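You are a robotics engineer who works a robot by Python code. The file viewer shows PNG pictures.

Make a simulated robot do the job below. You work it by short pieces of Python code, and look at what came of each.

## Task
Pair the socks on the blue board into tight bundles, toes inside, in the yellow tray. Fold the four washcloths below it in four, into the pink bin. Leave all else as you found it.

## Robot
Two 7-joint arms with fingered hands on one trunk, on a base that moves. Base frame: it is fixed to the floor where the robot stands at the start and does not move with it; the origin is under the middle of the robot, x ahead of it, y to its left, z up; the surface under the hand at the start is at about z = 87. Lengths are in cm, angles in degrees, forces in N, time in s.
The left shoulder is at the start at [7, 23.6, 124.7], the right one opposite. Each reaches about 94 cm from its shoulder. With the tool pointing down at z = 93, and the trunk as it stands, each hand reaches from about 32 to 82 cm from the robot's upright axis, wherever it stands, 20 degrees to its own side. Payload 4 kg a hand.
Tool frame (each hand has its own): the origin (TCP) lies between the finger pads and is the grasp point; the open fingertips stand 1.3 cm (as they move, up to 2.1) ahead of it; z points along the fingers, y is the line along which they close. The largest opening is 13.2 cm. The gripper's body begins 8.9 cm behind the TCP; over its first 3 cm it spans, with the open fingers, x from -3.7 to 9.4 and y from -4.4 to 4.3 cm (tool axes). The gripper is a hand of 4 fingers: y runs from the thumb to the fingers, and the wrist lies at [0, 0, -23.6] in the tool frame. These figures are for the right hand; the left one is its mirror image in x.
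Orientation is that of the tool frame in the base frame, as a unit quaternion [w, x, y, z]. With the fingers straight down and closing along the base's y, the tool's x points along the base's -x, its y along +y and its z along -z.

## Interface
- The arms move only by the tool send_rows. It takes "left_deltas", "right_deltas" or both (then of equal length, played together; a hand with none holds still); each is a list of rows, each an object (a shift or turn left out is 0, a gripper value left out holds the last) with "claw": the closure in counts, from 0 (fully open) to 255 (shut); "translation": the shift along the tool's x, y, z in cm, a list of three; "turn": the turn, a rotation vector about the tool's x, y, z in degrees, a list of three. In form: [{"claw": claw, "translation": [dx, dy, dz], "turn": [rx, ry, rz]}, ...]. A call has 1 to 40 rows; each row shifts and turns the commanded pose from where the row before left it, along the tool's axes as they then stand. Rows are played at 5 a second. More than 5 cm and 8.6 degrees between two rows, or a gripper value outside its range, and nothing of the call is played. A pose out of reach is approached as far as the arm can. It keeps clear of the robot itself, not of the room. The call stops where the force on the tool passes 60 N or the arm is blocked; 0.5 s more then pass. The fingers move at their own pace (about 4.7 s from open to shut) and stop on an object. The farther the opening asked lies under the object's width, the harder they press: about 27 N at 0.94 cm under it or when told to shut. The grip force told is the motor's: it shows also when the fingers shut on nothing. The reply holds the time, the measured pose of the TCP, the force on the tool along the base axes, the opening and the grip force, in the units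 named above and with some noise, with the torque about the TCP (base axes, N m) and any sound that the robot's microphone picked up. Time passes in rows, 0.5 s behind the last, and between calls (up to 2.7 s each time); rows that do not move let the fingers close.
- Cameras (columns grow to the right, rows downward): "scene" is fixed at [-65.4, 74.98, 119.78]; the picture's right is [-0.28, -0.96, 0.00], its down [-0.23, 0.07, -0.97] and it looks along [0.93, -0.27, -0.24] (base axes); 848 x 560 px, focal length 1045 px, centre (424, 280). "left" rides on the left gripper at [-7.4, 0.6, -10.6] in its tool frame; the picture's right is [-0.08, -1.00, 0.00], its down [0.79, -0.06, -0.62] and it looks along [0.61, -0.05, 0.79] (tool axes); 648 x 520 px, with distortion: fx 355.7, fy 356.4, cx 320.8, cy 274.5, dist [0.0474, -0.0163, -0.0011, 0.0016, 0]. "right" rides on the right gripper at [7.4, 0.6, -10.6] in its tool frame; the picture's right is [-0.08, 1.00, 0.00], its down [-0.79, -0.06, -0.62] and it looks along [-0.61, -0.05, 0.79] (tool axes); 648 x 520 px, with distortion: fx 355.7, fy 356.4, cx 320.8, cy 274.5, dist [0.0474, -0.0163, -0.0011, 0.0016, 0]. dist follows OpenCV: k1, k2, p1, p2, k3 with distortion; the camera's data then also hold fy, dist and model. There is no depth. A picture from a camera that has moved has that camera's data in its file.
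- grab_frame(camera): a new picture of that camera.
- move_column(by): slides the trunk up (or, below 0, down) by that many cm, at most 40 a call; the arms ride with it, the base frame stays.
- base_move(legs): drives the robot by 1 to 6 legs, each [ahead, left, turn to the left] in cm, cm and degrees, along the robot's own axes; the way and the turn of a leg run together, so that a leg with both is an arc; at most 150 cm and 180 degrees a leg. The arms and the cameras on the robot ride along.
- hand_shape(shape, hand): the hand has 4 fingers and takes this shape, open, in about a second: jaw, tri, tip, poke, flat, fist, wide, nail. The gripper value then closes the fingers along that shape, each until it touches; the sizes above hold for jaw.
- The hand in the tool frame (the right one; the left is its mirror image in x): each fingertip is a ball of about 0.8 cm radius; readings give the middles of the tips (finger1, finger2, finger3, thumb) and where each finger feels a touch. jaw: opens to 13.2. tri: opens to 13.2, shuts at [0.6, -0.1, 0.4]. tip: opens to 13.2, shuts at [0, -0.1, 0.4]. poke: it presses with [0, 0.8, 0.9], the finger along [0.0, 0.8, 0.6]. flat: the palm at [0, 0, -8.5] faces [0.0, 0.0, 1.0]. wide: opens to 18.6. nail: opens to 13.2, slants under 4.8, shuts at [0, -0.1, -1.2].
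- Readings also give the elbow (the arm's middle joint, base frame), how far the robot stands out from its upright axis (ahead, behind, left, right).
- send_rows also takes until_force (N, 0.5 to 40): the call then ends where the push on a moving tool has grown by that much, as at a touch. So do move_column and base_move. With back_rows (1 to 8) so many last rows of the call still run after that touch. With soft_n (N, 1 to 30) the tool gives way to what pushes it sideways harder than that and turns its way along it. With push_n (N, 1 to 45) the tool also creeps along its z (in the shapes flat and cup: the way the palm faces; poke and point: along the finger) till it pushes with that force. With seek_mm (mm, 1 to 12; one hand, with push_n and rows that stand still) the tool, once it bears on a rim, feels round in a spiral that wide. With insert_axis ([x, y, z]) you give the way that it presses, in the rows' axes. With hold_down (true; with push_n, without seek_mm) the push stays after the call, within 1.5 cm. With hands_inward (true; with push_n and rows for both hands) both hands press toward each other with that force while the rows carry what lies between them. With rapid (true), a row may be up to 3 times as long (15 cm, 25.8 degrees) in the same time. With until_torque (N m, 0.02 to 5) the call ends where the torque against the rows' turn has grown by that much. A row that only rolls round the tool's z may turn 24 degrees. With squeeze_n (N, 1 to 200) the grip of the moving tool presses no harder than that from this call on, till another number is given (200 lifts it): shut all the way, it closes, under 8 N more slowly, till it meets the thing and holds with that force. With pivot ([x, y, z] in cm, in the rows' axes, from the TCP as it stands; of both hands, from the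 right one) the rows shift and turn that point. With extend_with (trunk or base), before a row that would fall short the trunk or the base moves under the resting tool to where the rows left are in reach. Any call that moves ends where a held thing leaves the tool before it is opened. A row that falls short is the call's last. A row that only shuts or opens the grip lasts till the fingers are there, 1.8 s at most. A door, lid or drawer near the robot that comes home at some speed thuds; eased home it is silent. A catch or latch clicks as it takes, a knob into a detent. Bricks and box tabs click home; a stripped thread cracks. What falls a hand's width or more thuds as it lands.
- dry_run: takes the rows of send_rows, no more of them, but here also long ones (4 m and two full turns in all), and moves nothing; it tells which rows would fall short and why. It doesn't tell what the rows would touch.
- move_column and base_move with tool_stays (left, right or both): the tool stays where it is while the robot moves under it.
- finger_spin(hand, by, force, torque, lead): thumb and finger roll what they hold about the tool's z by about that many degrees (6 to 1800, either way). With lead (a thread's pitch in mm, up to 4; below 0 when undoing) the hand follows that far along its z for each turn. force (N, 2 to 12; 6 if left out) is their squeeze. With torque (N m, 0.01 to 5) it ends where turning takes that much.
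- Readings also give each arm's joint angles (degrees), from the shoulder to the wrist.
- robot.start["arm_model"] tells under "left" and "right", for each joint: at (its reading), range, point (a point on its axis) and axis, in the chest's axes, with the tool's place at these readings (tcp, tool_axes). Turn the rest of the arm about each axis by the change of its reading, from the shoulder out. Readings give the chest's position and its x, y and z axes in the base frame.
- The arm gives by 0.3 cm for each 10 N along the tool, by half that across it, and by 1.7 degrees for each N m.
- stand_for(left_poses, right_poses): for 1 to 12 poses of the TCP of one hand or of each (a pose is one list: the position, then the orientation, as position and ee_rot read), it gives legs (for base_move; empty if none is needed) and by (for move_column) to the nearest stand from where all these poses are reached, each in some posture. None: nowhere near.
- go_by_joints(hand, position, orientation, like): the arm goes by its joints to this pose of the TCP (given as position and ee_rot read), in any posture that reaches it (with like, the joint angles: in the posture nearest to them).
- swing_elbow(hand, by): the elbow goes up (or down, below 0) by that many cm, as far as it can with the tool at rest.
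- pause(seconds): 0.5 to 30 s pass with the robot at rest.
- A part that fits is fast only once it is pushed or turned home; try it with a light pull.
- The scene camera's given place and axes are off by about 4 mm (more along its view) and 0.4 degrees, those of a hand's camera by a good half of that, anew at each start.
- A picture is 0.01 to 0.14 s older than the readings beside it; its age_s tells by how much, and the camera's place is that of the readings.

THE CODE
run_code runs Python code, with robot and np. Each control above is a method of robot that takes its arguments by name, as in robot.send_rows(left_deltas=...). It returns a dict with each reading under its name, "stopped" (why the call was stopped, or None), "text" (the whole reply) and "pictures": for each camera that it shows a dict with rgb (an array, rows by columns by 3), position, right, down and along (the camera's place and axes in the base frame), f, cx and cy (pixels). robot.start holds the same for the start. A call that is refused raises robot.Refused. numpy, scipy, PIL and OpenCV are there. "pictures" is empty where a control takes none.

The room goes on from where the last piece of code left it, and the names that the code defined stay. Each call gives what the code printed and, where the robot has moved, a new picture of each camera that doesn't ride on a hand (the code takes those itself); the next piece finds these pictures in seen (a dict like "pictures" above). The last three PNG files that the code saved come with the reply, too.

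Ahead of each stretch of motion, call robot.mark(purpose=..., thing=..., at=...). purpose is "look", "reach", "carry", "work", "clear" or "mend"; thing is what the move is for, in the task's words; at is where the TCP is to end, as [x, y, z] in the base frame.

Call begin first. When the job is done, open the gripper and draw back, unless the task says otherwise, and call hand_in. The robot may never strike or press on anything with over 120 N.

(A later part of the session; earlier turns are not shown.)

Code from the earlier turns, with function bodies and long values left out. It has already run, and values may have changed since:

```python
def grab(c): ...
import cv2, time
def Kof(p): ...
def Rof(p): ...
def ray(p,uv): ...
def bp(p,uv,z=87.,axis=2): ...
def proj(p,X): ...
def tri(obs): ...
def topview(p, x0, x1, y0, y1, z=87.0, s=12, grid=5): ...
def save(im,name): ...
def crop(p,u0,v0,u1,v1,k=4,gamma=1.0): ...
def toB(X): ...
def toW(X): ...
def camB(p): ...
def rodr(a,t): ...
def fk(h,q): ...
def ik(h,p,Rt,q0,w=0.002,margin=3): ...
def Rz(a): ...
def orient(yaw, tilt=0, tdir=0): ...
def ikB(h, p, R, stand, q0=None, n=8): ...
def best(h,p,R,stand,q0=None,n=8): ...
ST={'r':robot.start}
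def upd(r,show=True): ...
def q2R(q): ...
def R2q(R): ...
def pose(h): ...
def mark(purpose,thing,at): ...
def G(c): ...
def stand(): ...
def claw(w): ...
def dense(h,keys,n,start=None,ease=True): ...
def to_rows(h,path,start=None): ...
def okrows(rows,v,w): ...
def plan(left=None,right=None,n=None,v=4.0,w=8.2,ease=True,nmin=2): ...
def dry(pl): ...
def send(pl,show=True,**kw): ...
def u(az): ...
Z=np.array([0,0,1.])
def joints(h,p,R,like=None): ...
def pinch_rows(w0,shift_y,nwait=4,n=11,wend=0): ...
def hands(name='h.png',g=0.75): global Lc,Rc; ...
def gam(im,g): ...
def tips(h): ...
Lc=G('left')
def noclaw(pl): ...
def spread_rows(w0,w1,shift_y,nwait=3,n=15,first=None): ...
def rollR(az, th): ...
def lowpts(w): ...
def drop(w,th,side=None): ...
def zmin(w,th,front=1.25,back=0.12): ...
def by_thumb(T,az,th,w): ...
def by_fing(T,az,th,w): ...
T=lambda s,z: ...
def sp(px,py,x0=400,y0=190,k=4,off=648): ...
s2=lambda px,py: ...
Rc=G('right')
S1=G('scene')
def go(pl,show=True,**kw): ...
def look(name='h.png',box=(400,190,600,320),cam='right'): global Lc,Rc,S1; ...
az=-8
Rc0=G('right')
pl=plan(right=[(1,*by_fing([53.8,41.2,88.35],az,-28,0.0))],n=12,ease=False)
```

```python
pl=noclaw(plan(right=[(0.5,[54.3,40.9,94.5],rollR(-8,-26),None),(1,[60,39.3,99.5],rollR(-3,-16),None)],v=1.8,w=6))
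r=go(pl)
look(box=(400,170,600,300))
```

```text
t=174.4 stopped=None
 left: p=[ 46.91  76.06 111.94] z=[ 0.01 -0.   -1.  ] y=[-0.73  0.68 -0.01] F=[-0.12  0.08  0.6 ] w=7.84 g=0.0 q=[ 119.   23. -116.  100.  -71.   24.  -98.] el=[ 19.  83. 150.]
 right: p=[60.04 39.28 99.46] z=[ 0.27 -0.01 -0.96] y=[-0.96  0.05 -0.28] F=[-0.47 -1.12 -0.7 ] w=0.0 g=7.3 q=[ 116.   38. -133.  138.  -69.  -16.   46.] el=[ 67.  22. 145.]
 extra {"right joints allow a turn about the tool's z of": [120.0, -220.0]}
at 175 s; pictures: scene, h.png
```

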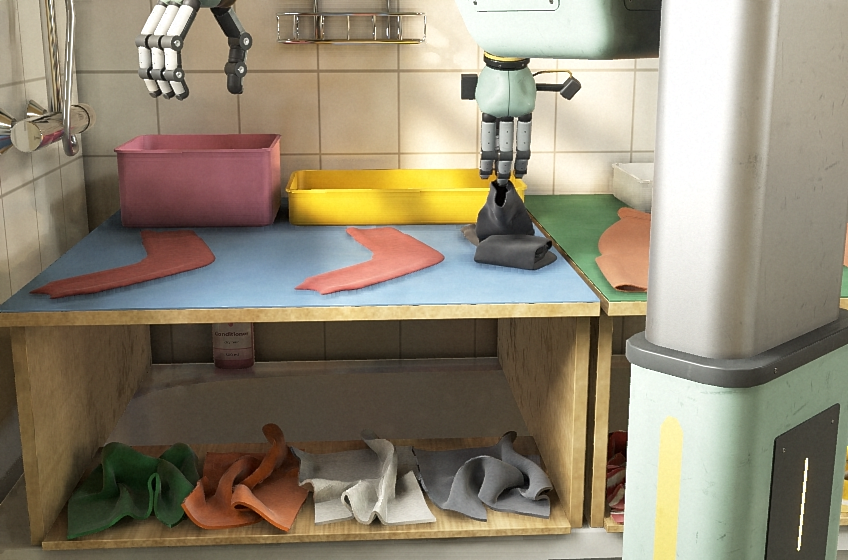

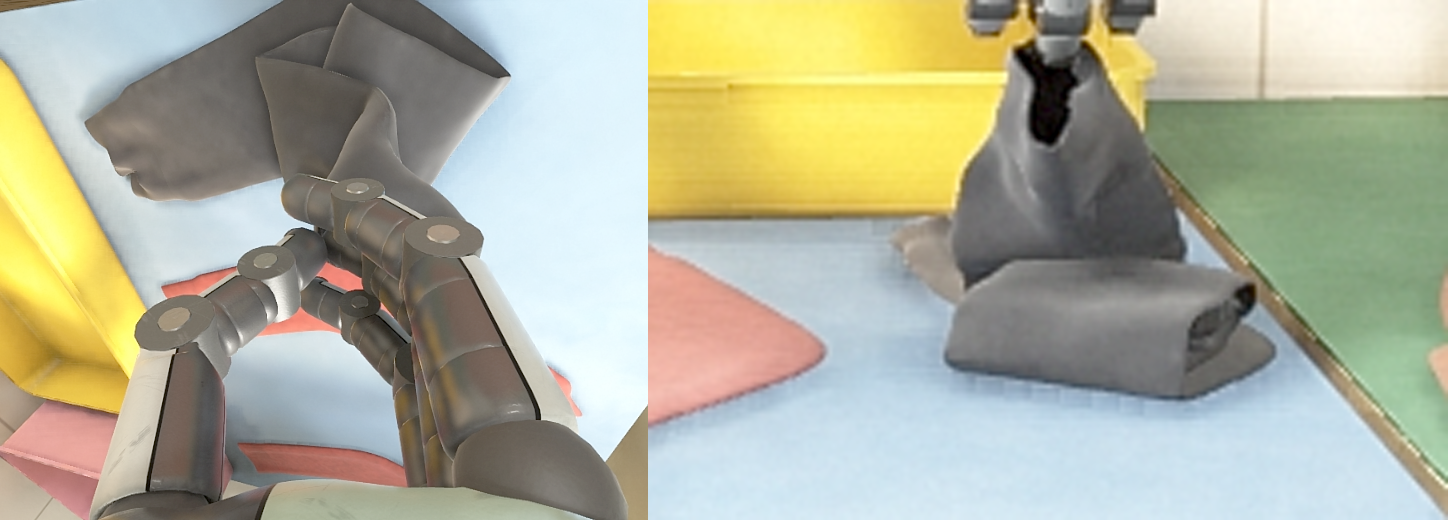

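```python
pl=noclaw(plan(right=[(0.35,[67,38.3,100],rollR(4,-4),None),(0.7,[75,39.3,96.2],rollR(11,4),None),(1,[79.6,40.3,91.2],rollR(13,8),None)],v=2,w=6))
r=go(pl,show=False)
Rc0=G('right')
mark('reach','grey packet',[58.5,37,96])
pl=plan(right=[(0.15,[79.8,40.3,91.4],None,claw(1.8)),(0.4,[77,39.6,96.5],rollR(8,0),claw(4.5)),(1,[59,37.0,96.0],rollR(-25,-6),claw(10))],v=2.5,w=7,nmin=19)
r=go(pl)
look()
save(np.hstack([gam(topview(Rc,46,86,26,52,88,s=18),0.7),gam(topview(Rc,46,86,26,52,90.3,s=18),0.7)]),'s.png')
```

```text
t=185.1 stopped=None
 left: p=[ 46.93  76.02 111.94] z=[ 0.01  0.   -1.  ] y=[-0.73  0.68 -0.  ] F=[-0.02  0.1   0.3 ] w=7.84 g=0.1 q=[ 119.   23. -116.  100.  -71.   24.  -98.] el=[ 19.  83. 150.]
 right: p=[59.   36.94 96.04] z=[ 0.09 -0.04 -0.99] y=[-0.9   0.42 -0.1 ] F=[-0.23 -0.36  0.2 ] w=8.15 g=0.0 q=[ 100.   53. -119.  133.  -75.  -13.   53.] el=[ 68.  15. 137.]
 extra {"right joints allow a turn about the tool's z of": [120.0, -220.0]}
at 185 s; pictures: scene, h.png, s.png
```

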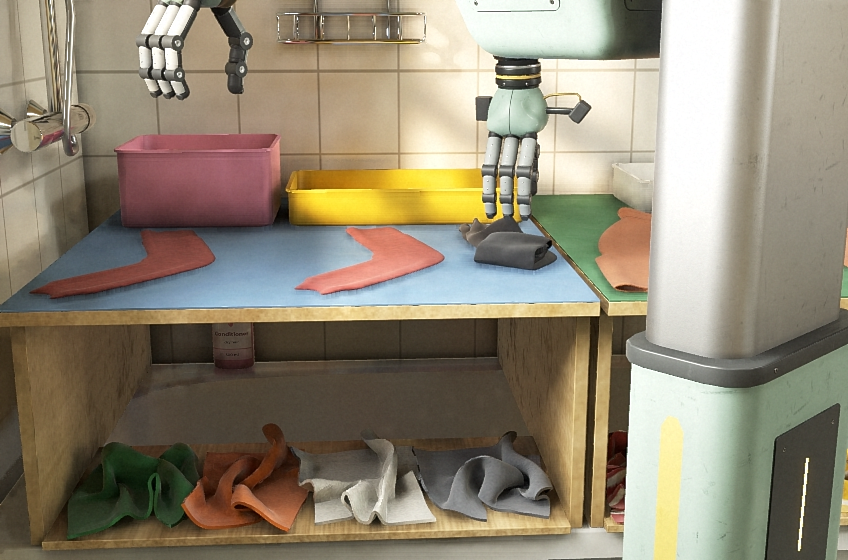

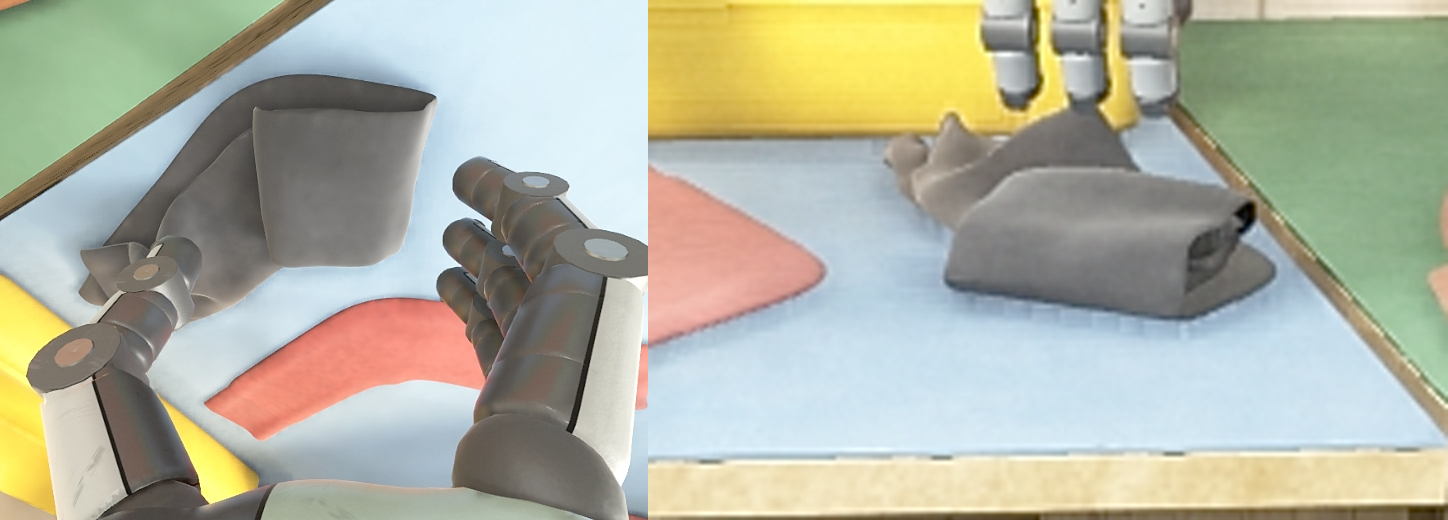

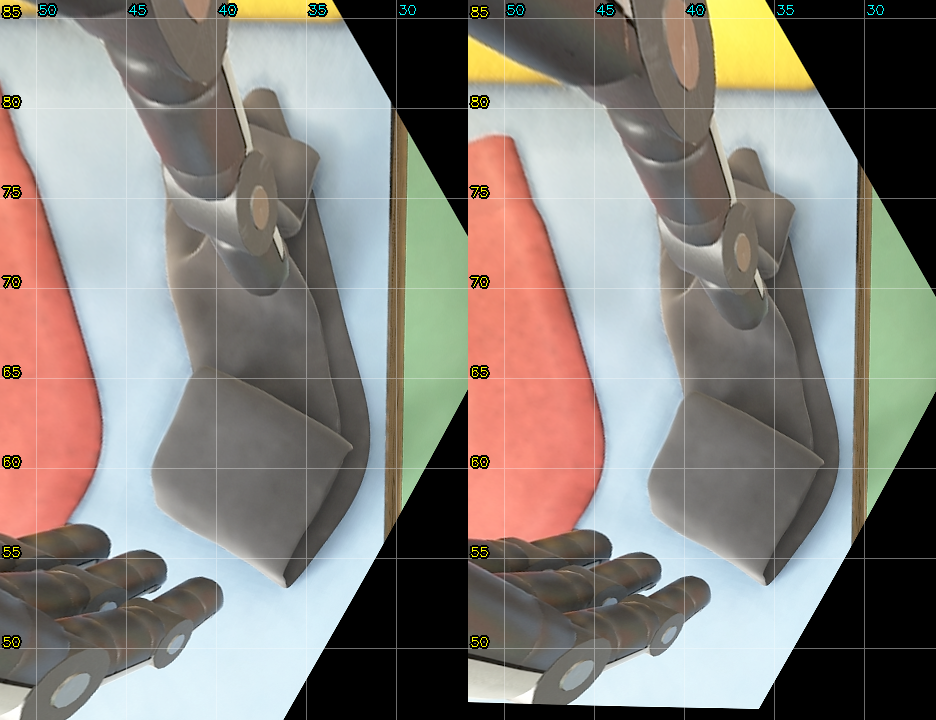

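```python
az=-28
Bf=np.array([55.6,38.9,0]);T=lambda s,z:Bf+s*u(az)+z*Z
st=stand()
for a,th in[(-25,55),(-15,55),(-15,45),(0,45),(0,35),(13,35),(13,25)]:
    e,q,el=best('right',[66,36,92],rollR(a,th),st,q0=ST['r']['right_joint angles'],n=3);print(a,th,round(e,1),q.round(0))
mark('work','grey pair: roll',T(5,89.5))
pl=plan(right=[(0.6,*by_thumb(T(8.2,91.8),az,-7,8.4)),(1,*by_thumb(T(8.0,89.45),az,-7,7.9))],n=7)
r=go(pl,show=False,squeeze_n=12)
Rc0=G('right')
pl=plan(right=[(0.5,*by_thumb(T(6.6,89.4),az,-11,4.4)),(1,*by_thumb(T(5.4,89.4),az,-16,1.2))],n=15,ease=False)
r=go(pl,squeeze_n=8)
look()
save(gam(Rc0['rgb'],0.65),'s.png')
```

```text
-25 55 0.0 [  89.   54. -135.   74.  -45.   65.    0.]
-15 55 0.0 [  91.   45. -144.   69.  -46.   72.   -8.]
-15 45 0.0 [  93.   51. -134.   78.  -56.   54.   -8.]
0 45 0.0 [  94.   40. -141.   72.  -62.   60.  -24.]
0 35 0.0 [  96.   48. -131.   83.  -64.   42.  -18.]
13 35 0.0 [  98.   40. -137.   81.  -65.   44.  -28.]
13 25 0.0 [  97.   49. -128.   92.  -67.   27.  -23.]
t=191.5 stopped=None
 left: p=[ 46.89  76.07 111.93] z=[ 0.01 -0.   -1.  ] y=[-0.73  0.68 -0.01] F=[-0.41  0.01  0.3 ] w=7.84 g=0.1 q=[ 119.   23. -116.  100.  -71.   24.  -98.] el=[ 19.  83. 150.]
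 right: p=[59.12 37.07 89.15] z=[ 0.24 -0.13 -0.96] y=[-0.85  0.45 -0.28] F=[-0.68 -1.58  0.  ] w=1.61 g=8.4 q=[  91.   38. -126.  126.  -75.  -26.   67.] el=[ 68.  23. 134.]
 extra {"right joints allow a turn about the tool's z of": [100.0, -240.0]}
at 192 s; pictures: scene, h.png, s.png
```

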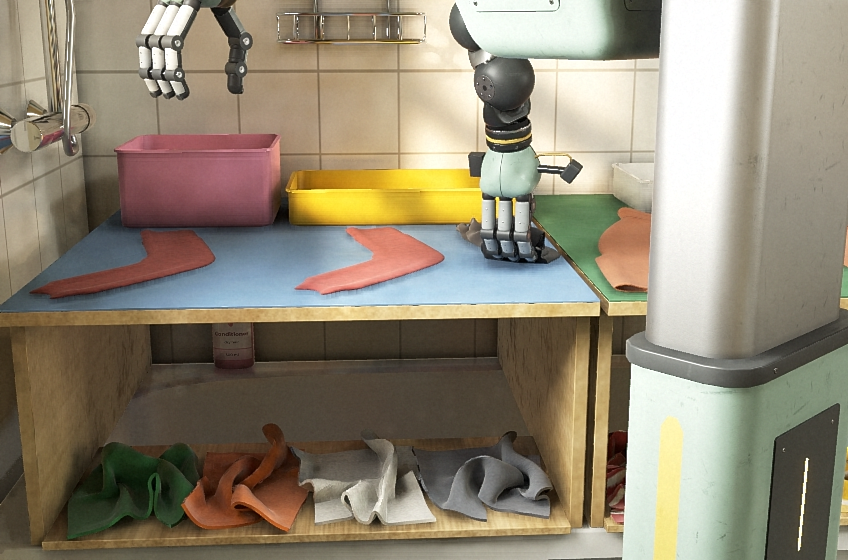

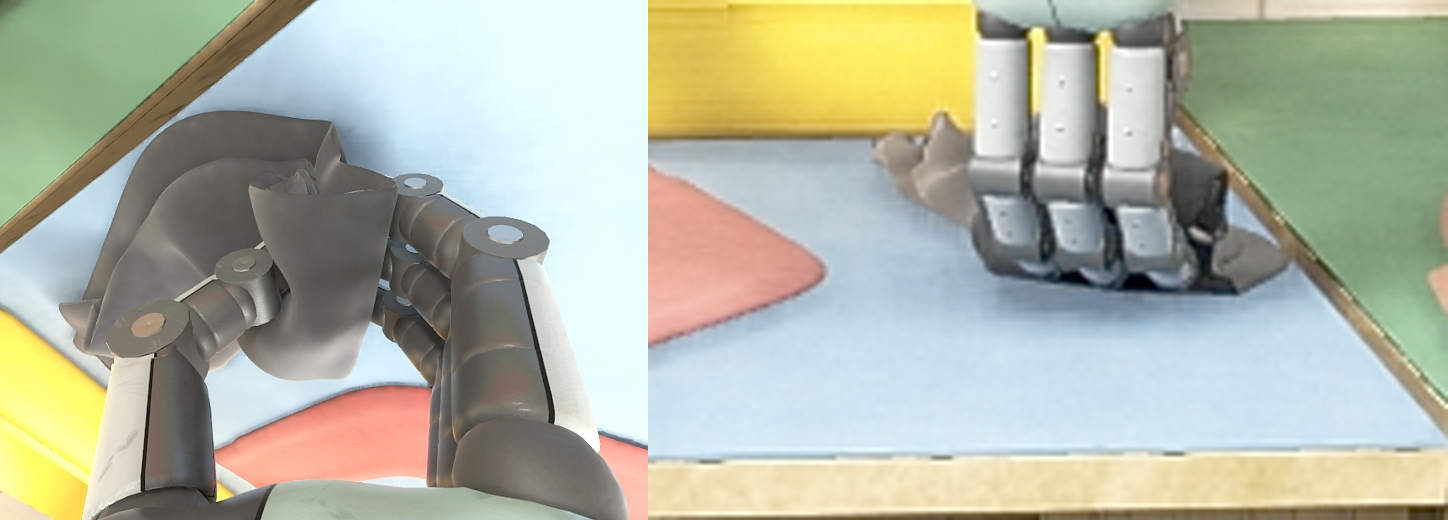

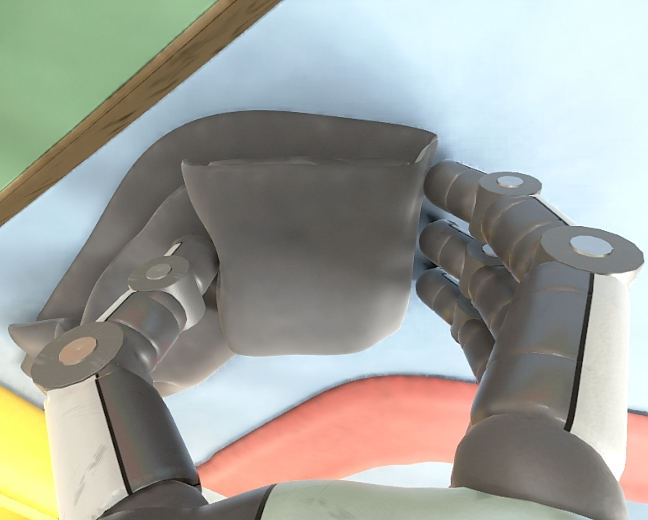

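```python
pl=noclaw(plan(right=[(0.35,*by_fing([59.0,37.3,91.2],-24,8,1.5)),(0.7,*by_fing([61.6,36.8,92.6],-15,32,1.5)),(1,*by_fing([64.3,36.8,92.3],-7,50,1.5))],v=1.5,w=6))
r=go(pl)
look()
```

```text
t=196.1 stopped=None
 left: p=[ 46.93  76.04 111.93] z=[ 0.01  0.   -1.  ] y=[-0.73  0.68 -0.  ] F=[-0.24  0.15  0.5 ] w=7.84 g=0.0 q=[ 119.   23. -116.  100.  -71.   24.  -98.] el=[ 19.  83. 150.]
 right: p=[65.55 36.61 91.43] z=[-0.76  0.1  -0.64] y=[-0.64  0.08  0.77] F=[0.63 1.36 0.2 ] w=1.52 g=7.7 q=[  87.   44. -131.   68.  -69.   61.  -26.] el=[ 68.  20. 131.]
 extra {"right joints allow a turn about the tool's z of": [210.0, -160.0]}
at 196 s; pictures: scene, h.png
```

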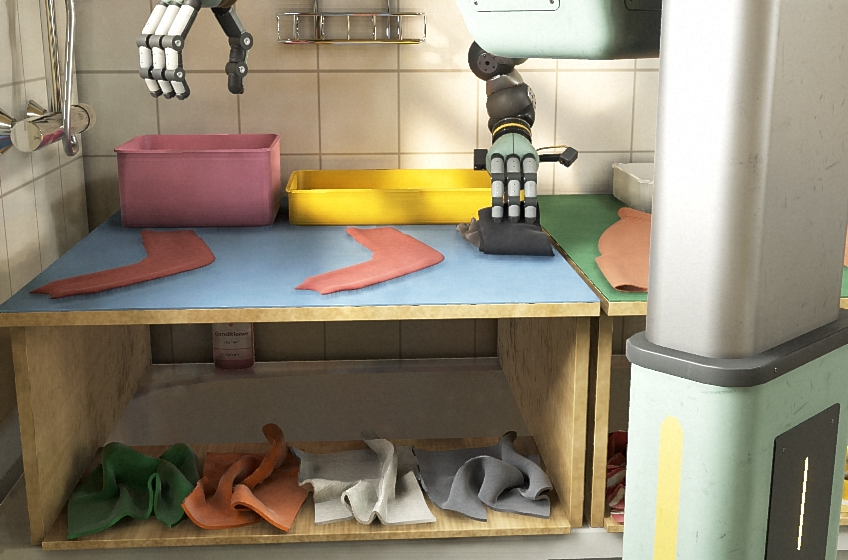

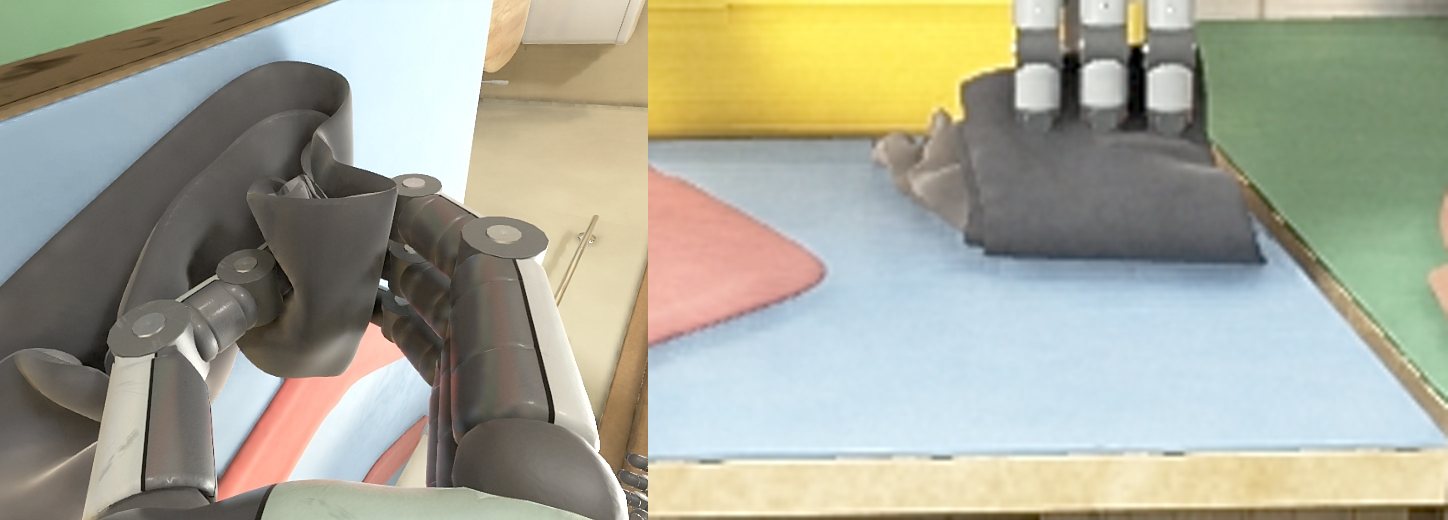

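```python
pl=plan(right=[(0.14,*by_fing([64.3,37.2,92.25],-1,47,1.3)),(0.34,*by_fing([64.9,37.3,92.15],3,35,3.0)),(0.58,*by_fing([65.8,37.4,92.0],6,22,5.0)),(0.8,*by_fing([67.5,37.6,91.8],9,8,6.6)),(1,*by_fing([69.5,38.0,91.6],12,-5,7))],n=18,ease=False)
r=go(pl,squeeze_n=12)
look()
```

```text
t=201.4 stopped=None
 left: p=[ 46.9   76.02 111.97] z=[ 0.01  0.   -1.  ] y=[-0.73  0.68 -0.  ] F=[-0.24  0.15  0.5 ] w=7.84 g=0.0 q=[ 119.   23. -116.  100.  -71.   24.  -98.] el=[ 19.  83. 150.]
 right: p=[73.65 38.85 92.49] z=[ 0.09  0.03 -1.  ] y=[-0.97 -0.21 -0.09] F=[-0.2  -1.47 -0.3 ] w=6.88 g=0.0 q=[ 100.   56. -125.  106.  -62.   -7.  -14.] el=[ 68.  13. 137.]
 extra {"right joints allow a turn about the tool's z of": [190.0, -160.0]}
at 202 s; pictures: scene, h.png
```

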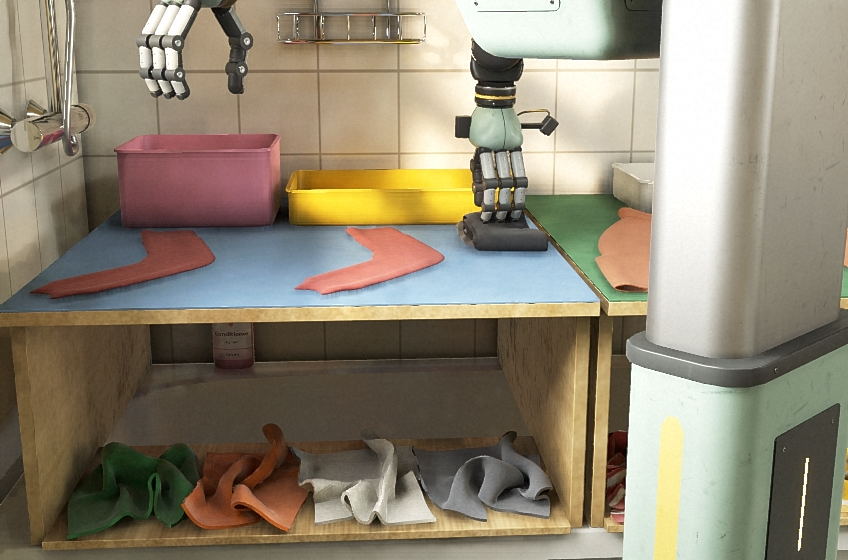

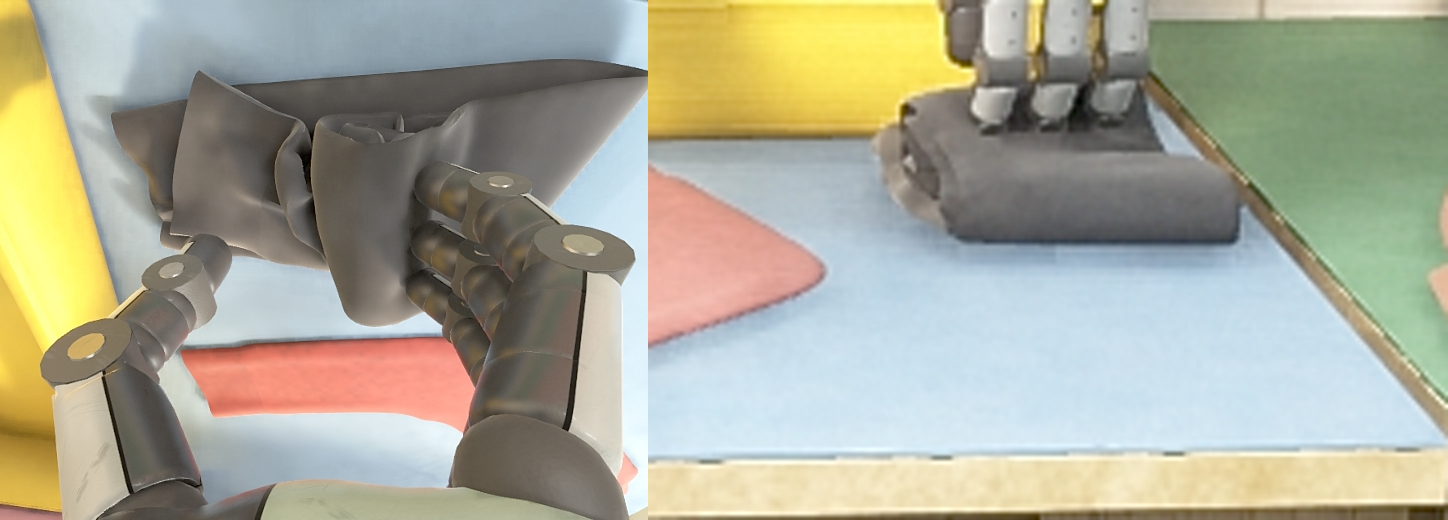

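```python
pl=plan(right=[(0.2,*by_fing([67.8,37.6,92.3],10,-10,6.9)),(0.42,*by_fing([67.4,37.5,89.6],10,-14,6.6)),(0.7,*by_fing([68.5,37.7,89.4],10,-19,3.8)),(1,*by_fing([69.6,37.9,89.4],10,-22,1.0))],n=21,ease=False)
r=go(pl,squeeze_n=8)
look()
```

```text
t=206.9 stopped=None
 left: p=[ 46.9   76.04 111.96] z=[ 0.01  0.   -1.  ] y=[-0.73  0.68 -0.  ] F=[-0.08  0.39  0.4 ] w=7.84 g=0.0 q=[ 119.   23. -116.  100.  -71.   24.  -98.] el=[ 19.  83. 150.]
 right: p=[70.64 38.12 90.39] z=[ 0.36  0.06 -0.93] y=[-0.91 -0.16 -0.37] F=[-1.05 -1.76  0.5 ] w=1.58 g=7.9 q=[  94.   56. -126.  120.  -61.  -35.    1.] el=[ 68.  13. 134.]
 extra {"right joints allow a turn about the tool's z of": [170.0, -170.0]}
at 207 s; pictures: scene, h.png
```

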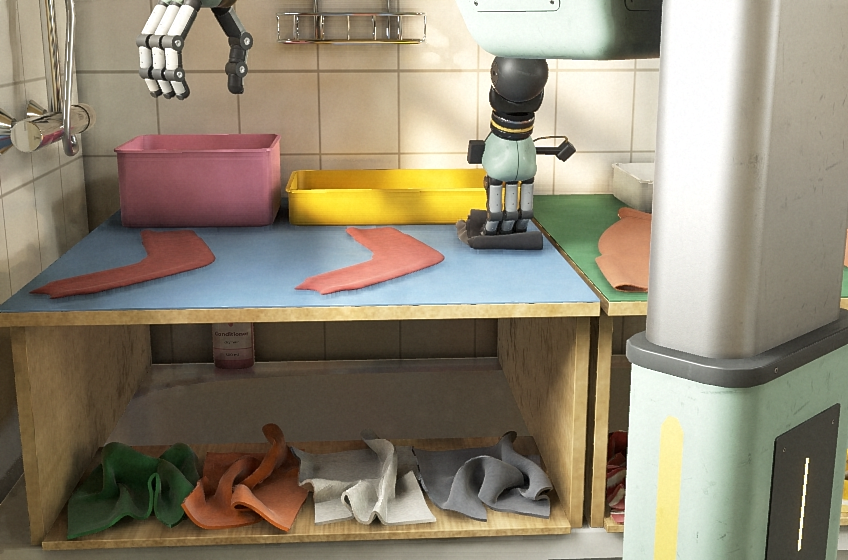

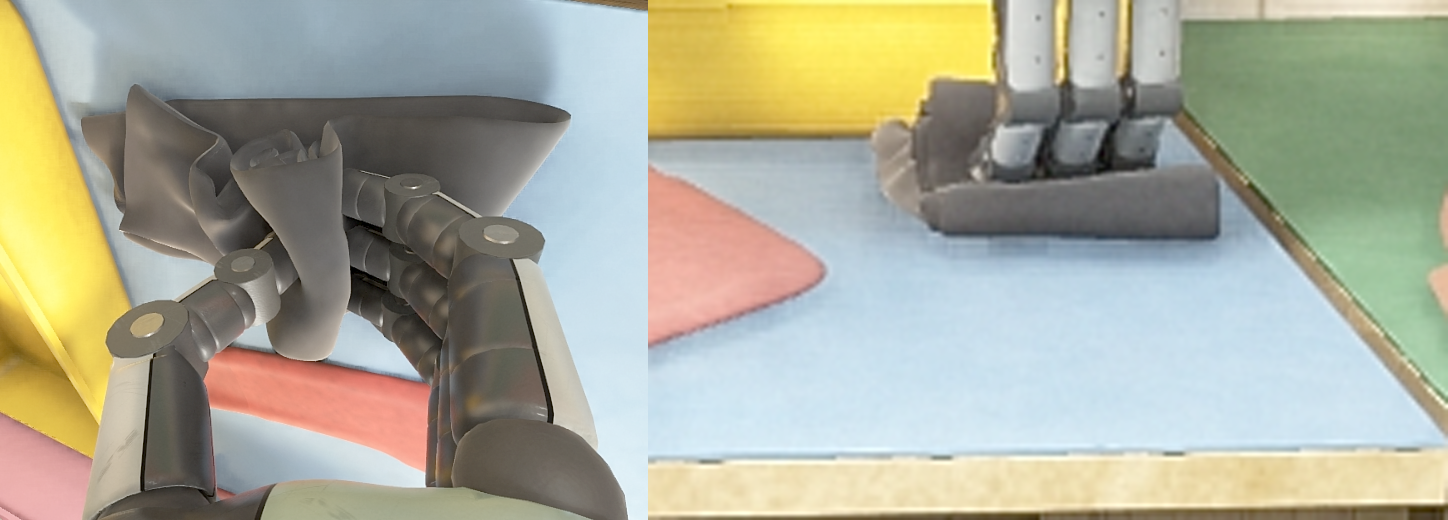

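```python
pl=noclaw(plan(right=[(0.4,*by_fing([68.3,37.7,91.3],9,5,1.5)),(1,*by_fing([67.6,37.5,92.2],5,46,1.5))],v=1.5,w=6))
r=go(pl)
look()
```

```text
t=212.3 stopped=None
 left: p=[ 46.89  76.05 111.95] z=[ 0.01 -0.   -1.  ] y=[-0.73  0.68 -0.01] F=[-0.14  0.17  0.3 ] w=7.84 g=0.2 q=[ 119.   23. -116.  100.  -71.   24.  -98.] el=[ 19.  83. 150.]
 right: p=[69.06 37.66 91.36] z=[-0.71 -0.06 -0.7 ] y=[-0.69 -0.06  0.72] F=[ 0.48  0.61 -0.2 ] w=1.3 g=7.7 q=[  88.   28. -145.   53.  -74.   70.  -43.] el=[ 67.  29. 131.]
 extra {"right joints allow a turn about the tool's z of": [220.0, -130.0]}
at 213 s; pictures: scene, h.png
```

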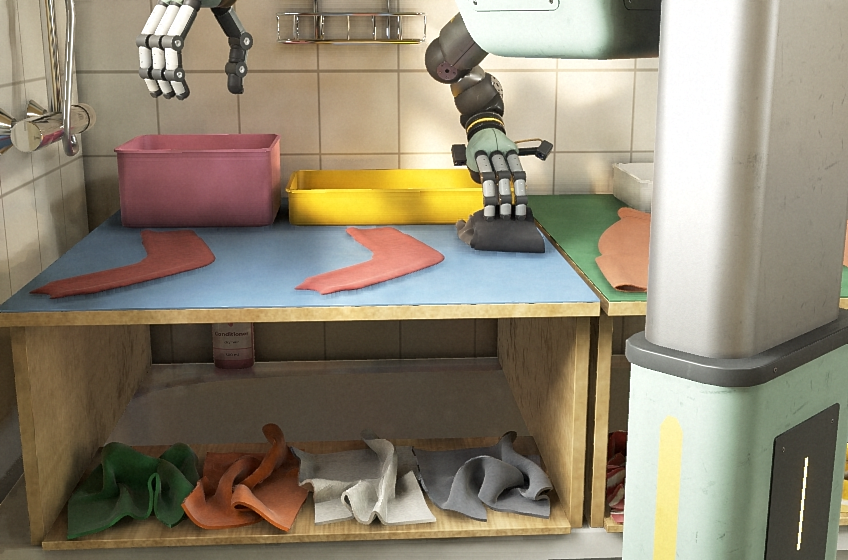

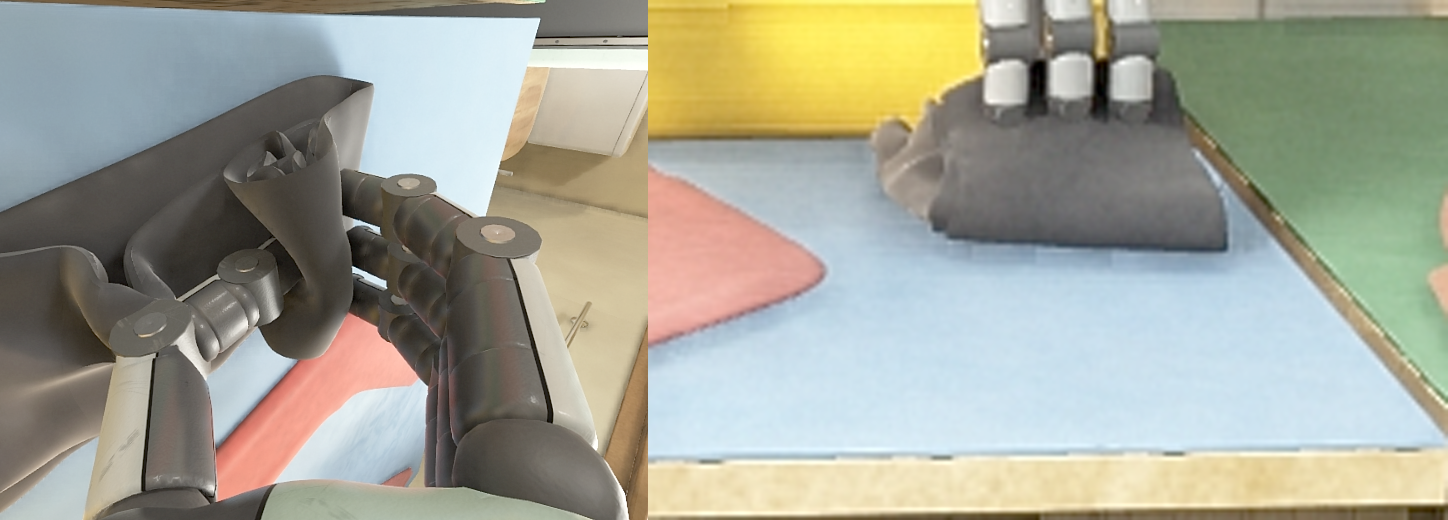

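```python
pl=plan(right=[(0.3,*by_fing([68.0,37.5,92.1],6,34,3.0)),(0.65,*by_fing([68.6,37.6,91.8],8,20,5.2)),(1,*by_fing([69.0,37.7,91.7],10,0,7))],n=14,ease=False)
r=go(pl,squeeze_n=12)
look()
```

```text
t=217.3 stopped=None
 left: p=[ 46.92  76.04 111.95] z=[ 0.01  0.   -1.  ] y=[-0.73  0.68 -0.  ] F=[-0.02  0.1   0.7 ] w=7.84 g=0.1 q=[ 119.   23. -116.  100.  -71.   24.  -98.] el=[ 19.  83. 150.]
 right: p=[73.14 38.39 92.23] z=[ 0. -0. -1.] y=[-0.98 -0.18 -0.  ] F=[-0.28 -1.08 -0.2 ] w=6.91 g=0.0 q=[ 100.   54. -125.  103.  -62.   -0.  -14.] el=[ 68.  14. 137.]
 extra {"right joints allow a turn about the tool's z of": [190.0, -160.0]}
at 217 s; pictures: scene, h.png
```

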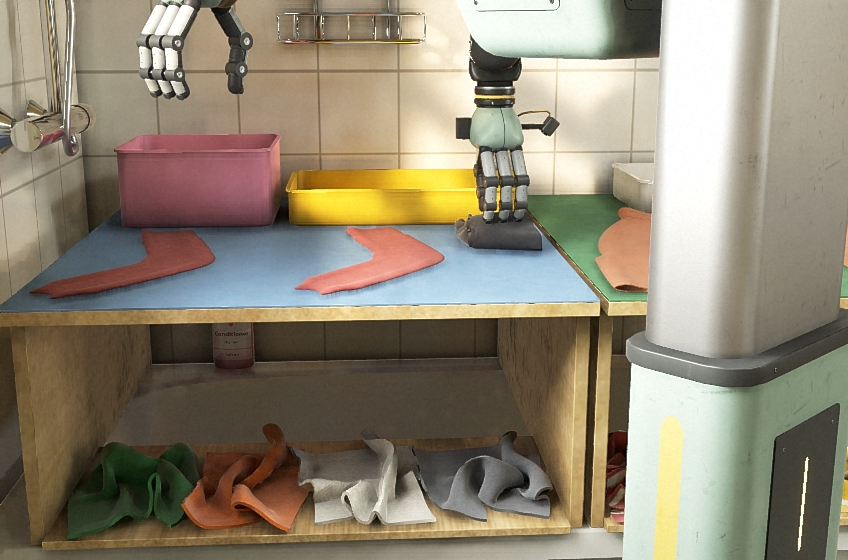

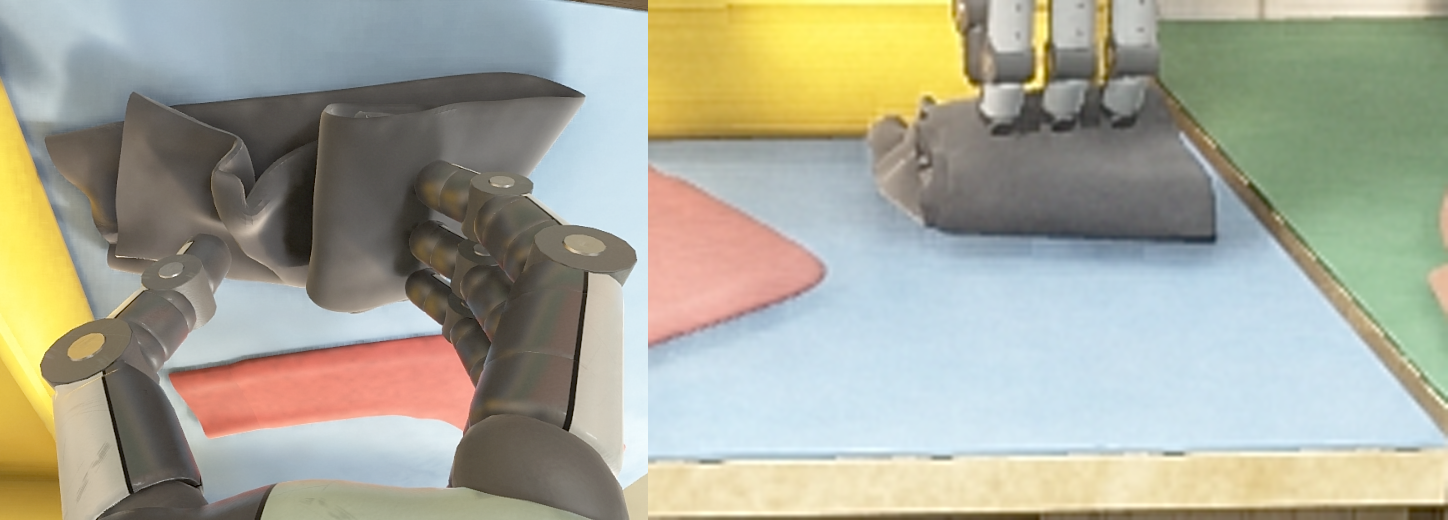

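```python
pl=plan(right=[(0.2,*by_fing([64.6,36.7,92.3],10,-3,8.6)),(0.38,*by_fing([63.2,36.4,88.35],10,-7,9.2)),(0.7,*by_fing([66.3,36.9,88.3],10,-11,5)),(1,*by_fing([68.3,37.3,88.35],10,-20,1.0))],n=26,ease=False)
r=go(pl,squeeze_n=8)
look()
```

```text
t=223.8 stopped=None
 left: p=[ 46.88  76.04 111.96] z=[ 0.01 -0.   -1.  ] y=[-0.73  0.68 -0.01] F=[-0.28  0.35  0.5 ] w=7.84 g=0.1 q=[ 119.   23. -116.  100.  -71.   24.  -98.] el=[ 19.  83. 150.]
 right: p=[69.41 37.51 89.28] z=[ 0.34  0.06 -0.94] y=[-0.93 -0.16 -0.34] F=[-1.06 -1.25  1.3 ] w=2.11 g=7.7 q=[  93.   56. -126.  120.  -59.  -35.   -1.] el=[ 68.  12. 134.]
 extra {"right joints allow a turn about the tool's z of": [170.0, -170.0]}
at 224 s; pictures: scene, h.png
```

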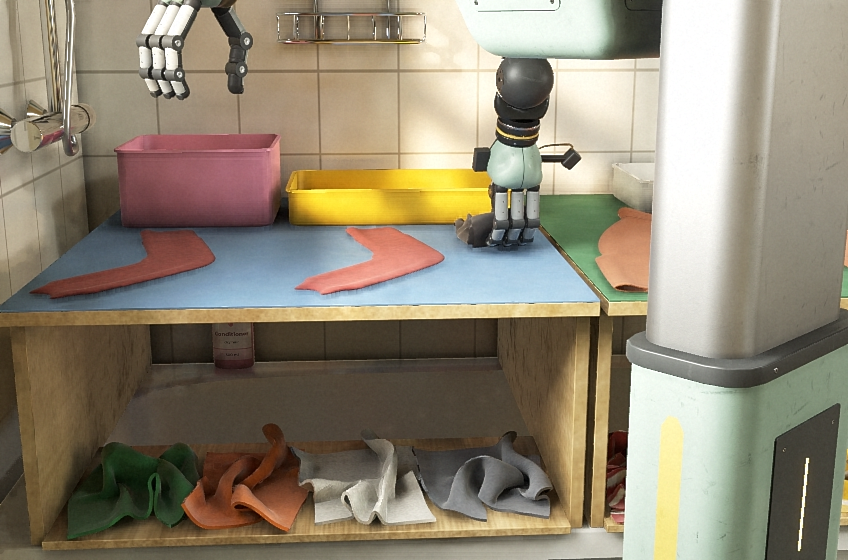

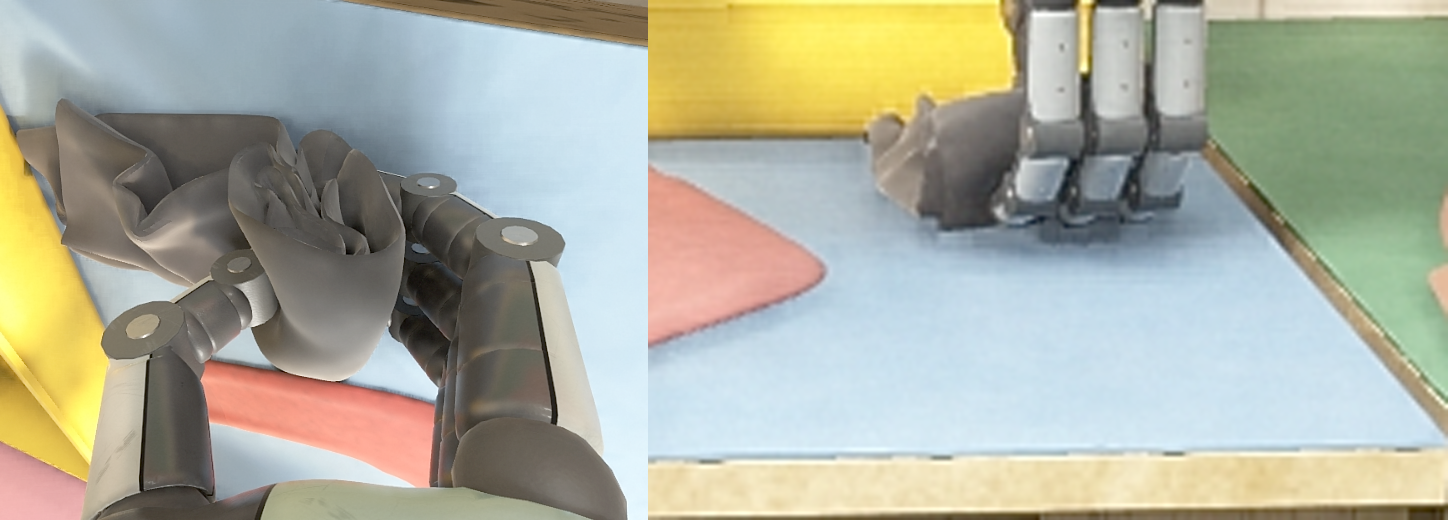

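```python
pl=noclaw(plan(right=[(0.3,*by_fing([61.5,36.6,89.0],7,-16,2.0)),(0.6,*by_fing([62.0,36.7,91.4],6,14,2.0)),(1,*by_fing([65.0,37.0,92.7],4,50,2.0))],v=1.8,w=6))
r=go(pl)
look()
```

```text
t=229.4 stopped=None
 left: p=[ 46.9   76.07 111.95] z=[ 0.01 -0.   -1.  ] y=[-0.73  0.68 -0.01] F=[-0.14  0.17  0.5 ] w=7.84 g=0.1 q=[ 119.   23. -116.  100.  -71.   24.  -98.] el=[ 19.  83. 150.]
 right: p=[66.55 37.11 91.71] z=[-0.77 -0.05 -0.64] y=[-0.64 -0.04  0.77] F=[ 1.16  1.27 -0.4 ] w=1.52 g=8.0 q=[  88.   30. -144.   57.  -75.   71.  -43.] el=[ 68.  28. 131.]
 extra {"right joints allow a turn about the tool's z of": [220.0, -130.0]}
at 230 s; pictures: scene, h.png
```

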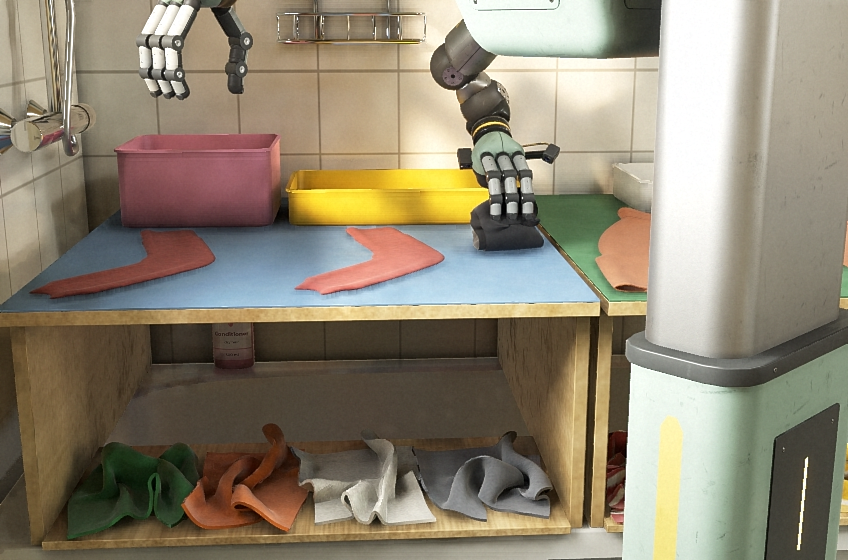

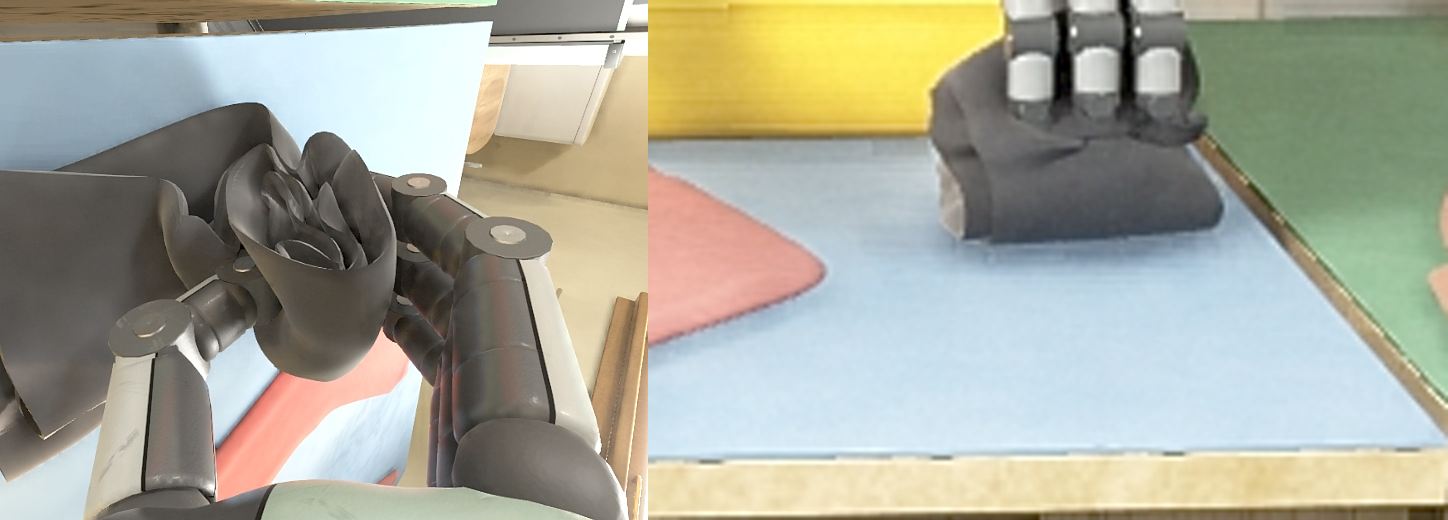

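```python
pl=plan(right=[(0.3,*by_fing([65.5,37.0,92.6],5,36,3.3)),(0.65,*by_fing([66.2,37.1,92.4],6,22,5.5)),(1,*by_fing([66.8,37.2,92.4],7,0,7.5))],n=14,ease=False)
r=go(pl,squeeze_n=12)
look()
save(np.hstack([gam(topview(Rc,56,84,26,50,88,s=22),0.7),gam(topview(Rc,56,84,26,50,91,s=22),0.7)]),'s.png')
```

```text
t=233.5 stopped=None
 left: p=[ 46.91  76.02 111.96] z=[ 0.01  0.   -1.  ] y=[-0.73  0.68 -0.  ] F=[-0.04  0.2   0.5 ] w=7.84 g=0.0 q=[ 119.   23. -116.  100.  -71.   24.  -98.] el=[ 19.  83. 150.]
 right: p=[71.27 37.68 92.89] z=[ 0.01  0.01 -1.  ] y=[-0.99 -0.12 -0.01] F=[ 0.07 -0.8   0.  ] w=7.44 g=0.0 q=[ 100.   57. -124.  108.  -64.   -3.   -8.] el=[ 68.  12. 137.]
 extra {"right joints allow a turn about the tool's z of": [180.0, -170.0]}
at 234 s; pictures: scene, h.png, s.png
```

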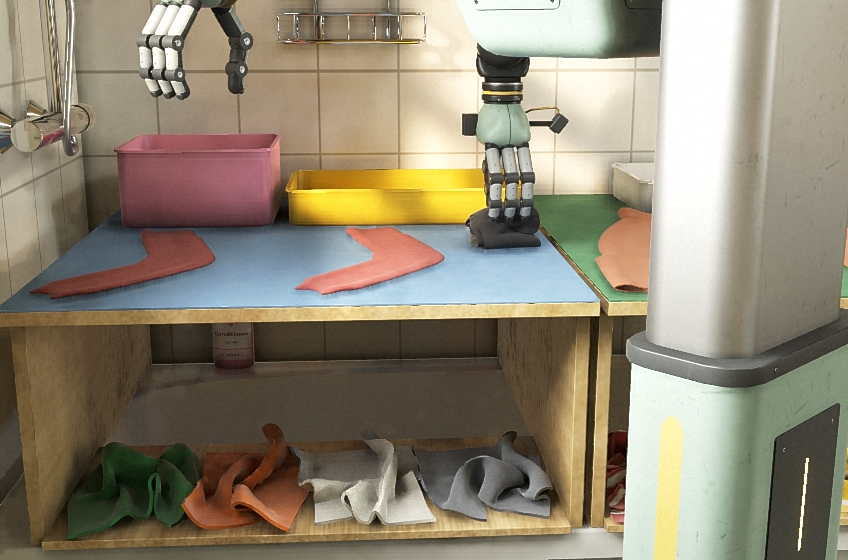

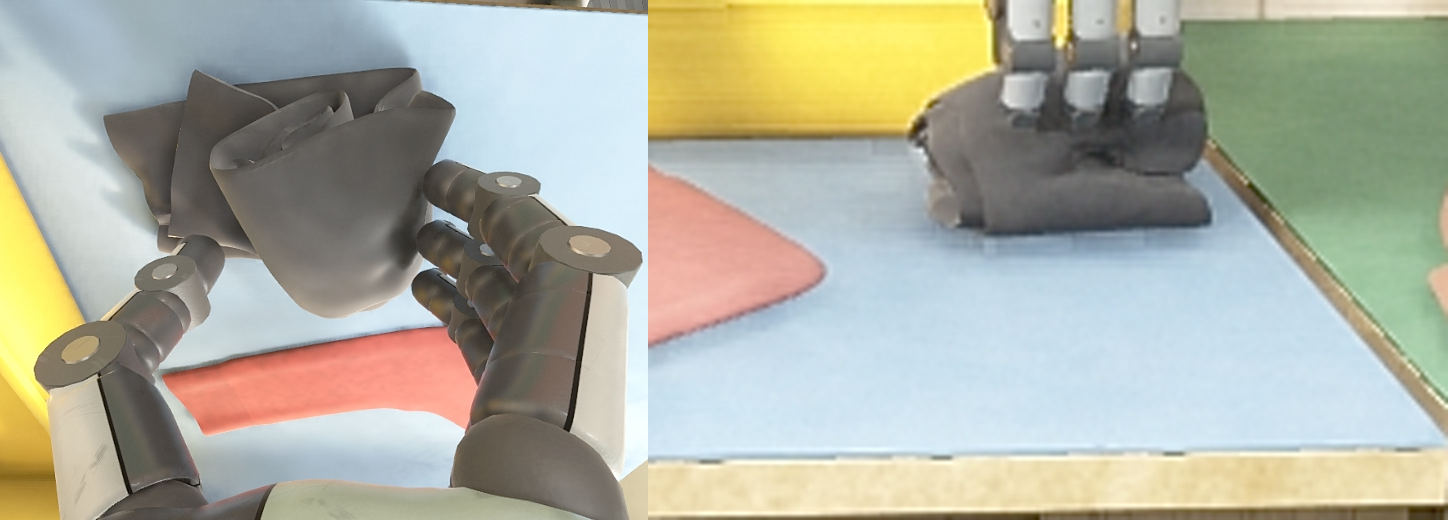

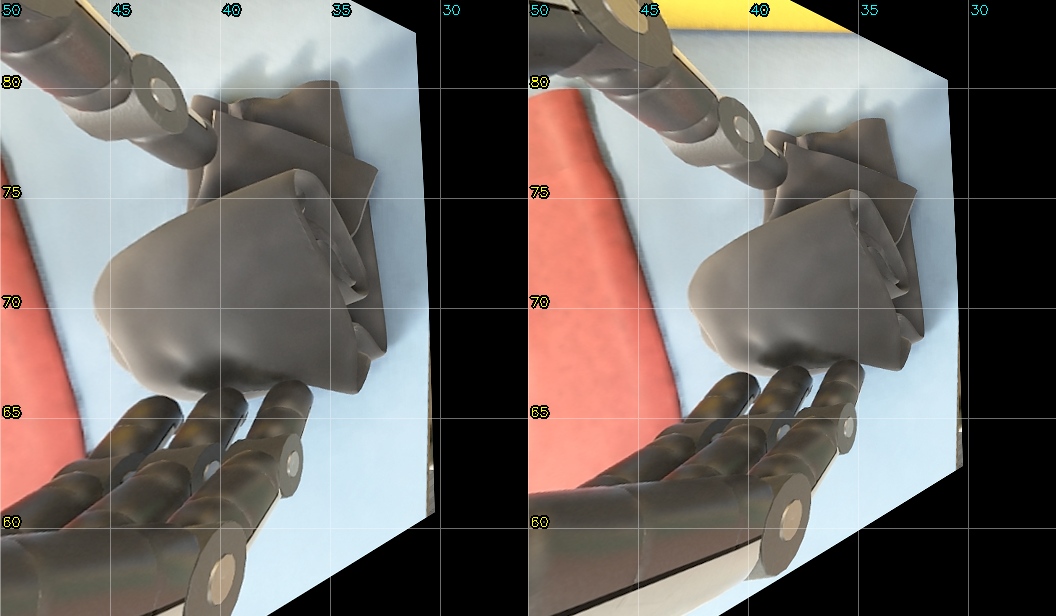

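```python
st=stand()
for a,th,p in[(-90,45,[96,44,92]),(-110,45,[96,44,92]),(-130,45,[97,42,92]),(-180,45,[99,42,92]),(-110,20,[96,42,98]),(-110,0,[96,42,94])]:
    e,q,el=best('right',p,rollR(a,th),st,q0=ST['r']['right_joint angles'],n=4);print(a,th,round(e,1),q.round(0))
pl=plan(right=[(0.18,*by_fing([65.3,36.6,92.0],13,-3,8.8)),(0.36,*by_fing([65.4,36.5,88.35],14,-8,9.0)),(0.7,*by_fing([67.6,37.0,88.3],14,-13,5)),(1,*by_fing([69.2,37.4,88.35],14,-22,1.0))],n=25,ease=False)
r=go(pl,squeeze_n=8)
look()
```

```text
-90 45 0.0 [  71.   47. -100.   36.  -32.   46.   49.]
-110 45 0.0 [ 64.  60. -87.  63. -26.  17.  68.]
-130 45 0.0 [ 67.  64. -95.  75. -17.  -3.  88.]
-180 45 0.0 [ 25.  26. -14.  75.  10. -64.  40.]
-110 20 0.0 [ 86.  49. -98.  51. -61.  14.  66.]
-110 0 1.0 [  86.   21. -144.   19.  -58.   48.   76.]
t=239.0 stopped=None
 left: p=[ 46.9   76.04 111.96] z=[ 0.01 -0.   -1.  ] y=[-0.73  0.68 -0.01] F=[-0.28  0.35  0.5 ] w=7.84 g=0.0 q=[ 119.   23. -116.  100.  -71.   24.  -98.] el=[ 19.  83. 150.]
 right: p=[70.15 37.64 89.32] z=[ 0.36  0.09 -0.93] y=[-0.9  -0.23 -0.37] F=[-0.88 -1.62  0.7 ] w=1.3 g=8.4 q=[  91.   58. -125.  121.  -57.  -38.   -7.] el=[ 68.  11. 133.]
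 extra {"right joints allow a turn about the tool's z of": [180.0, -170.0]}
at 239 s; pictures: scene, h.png
```

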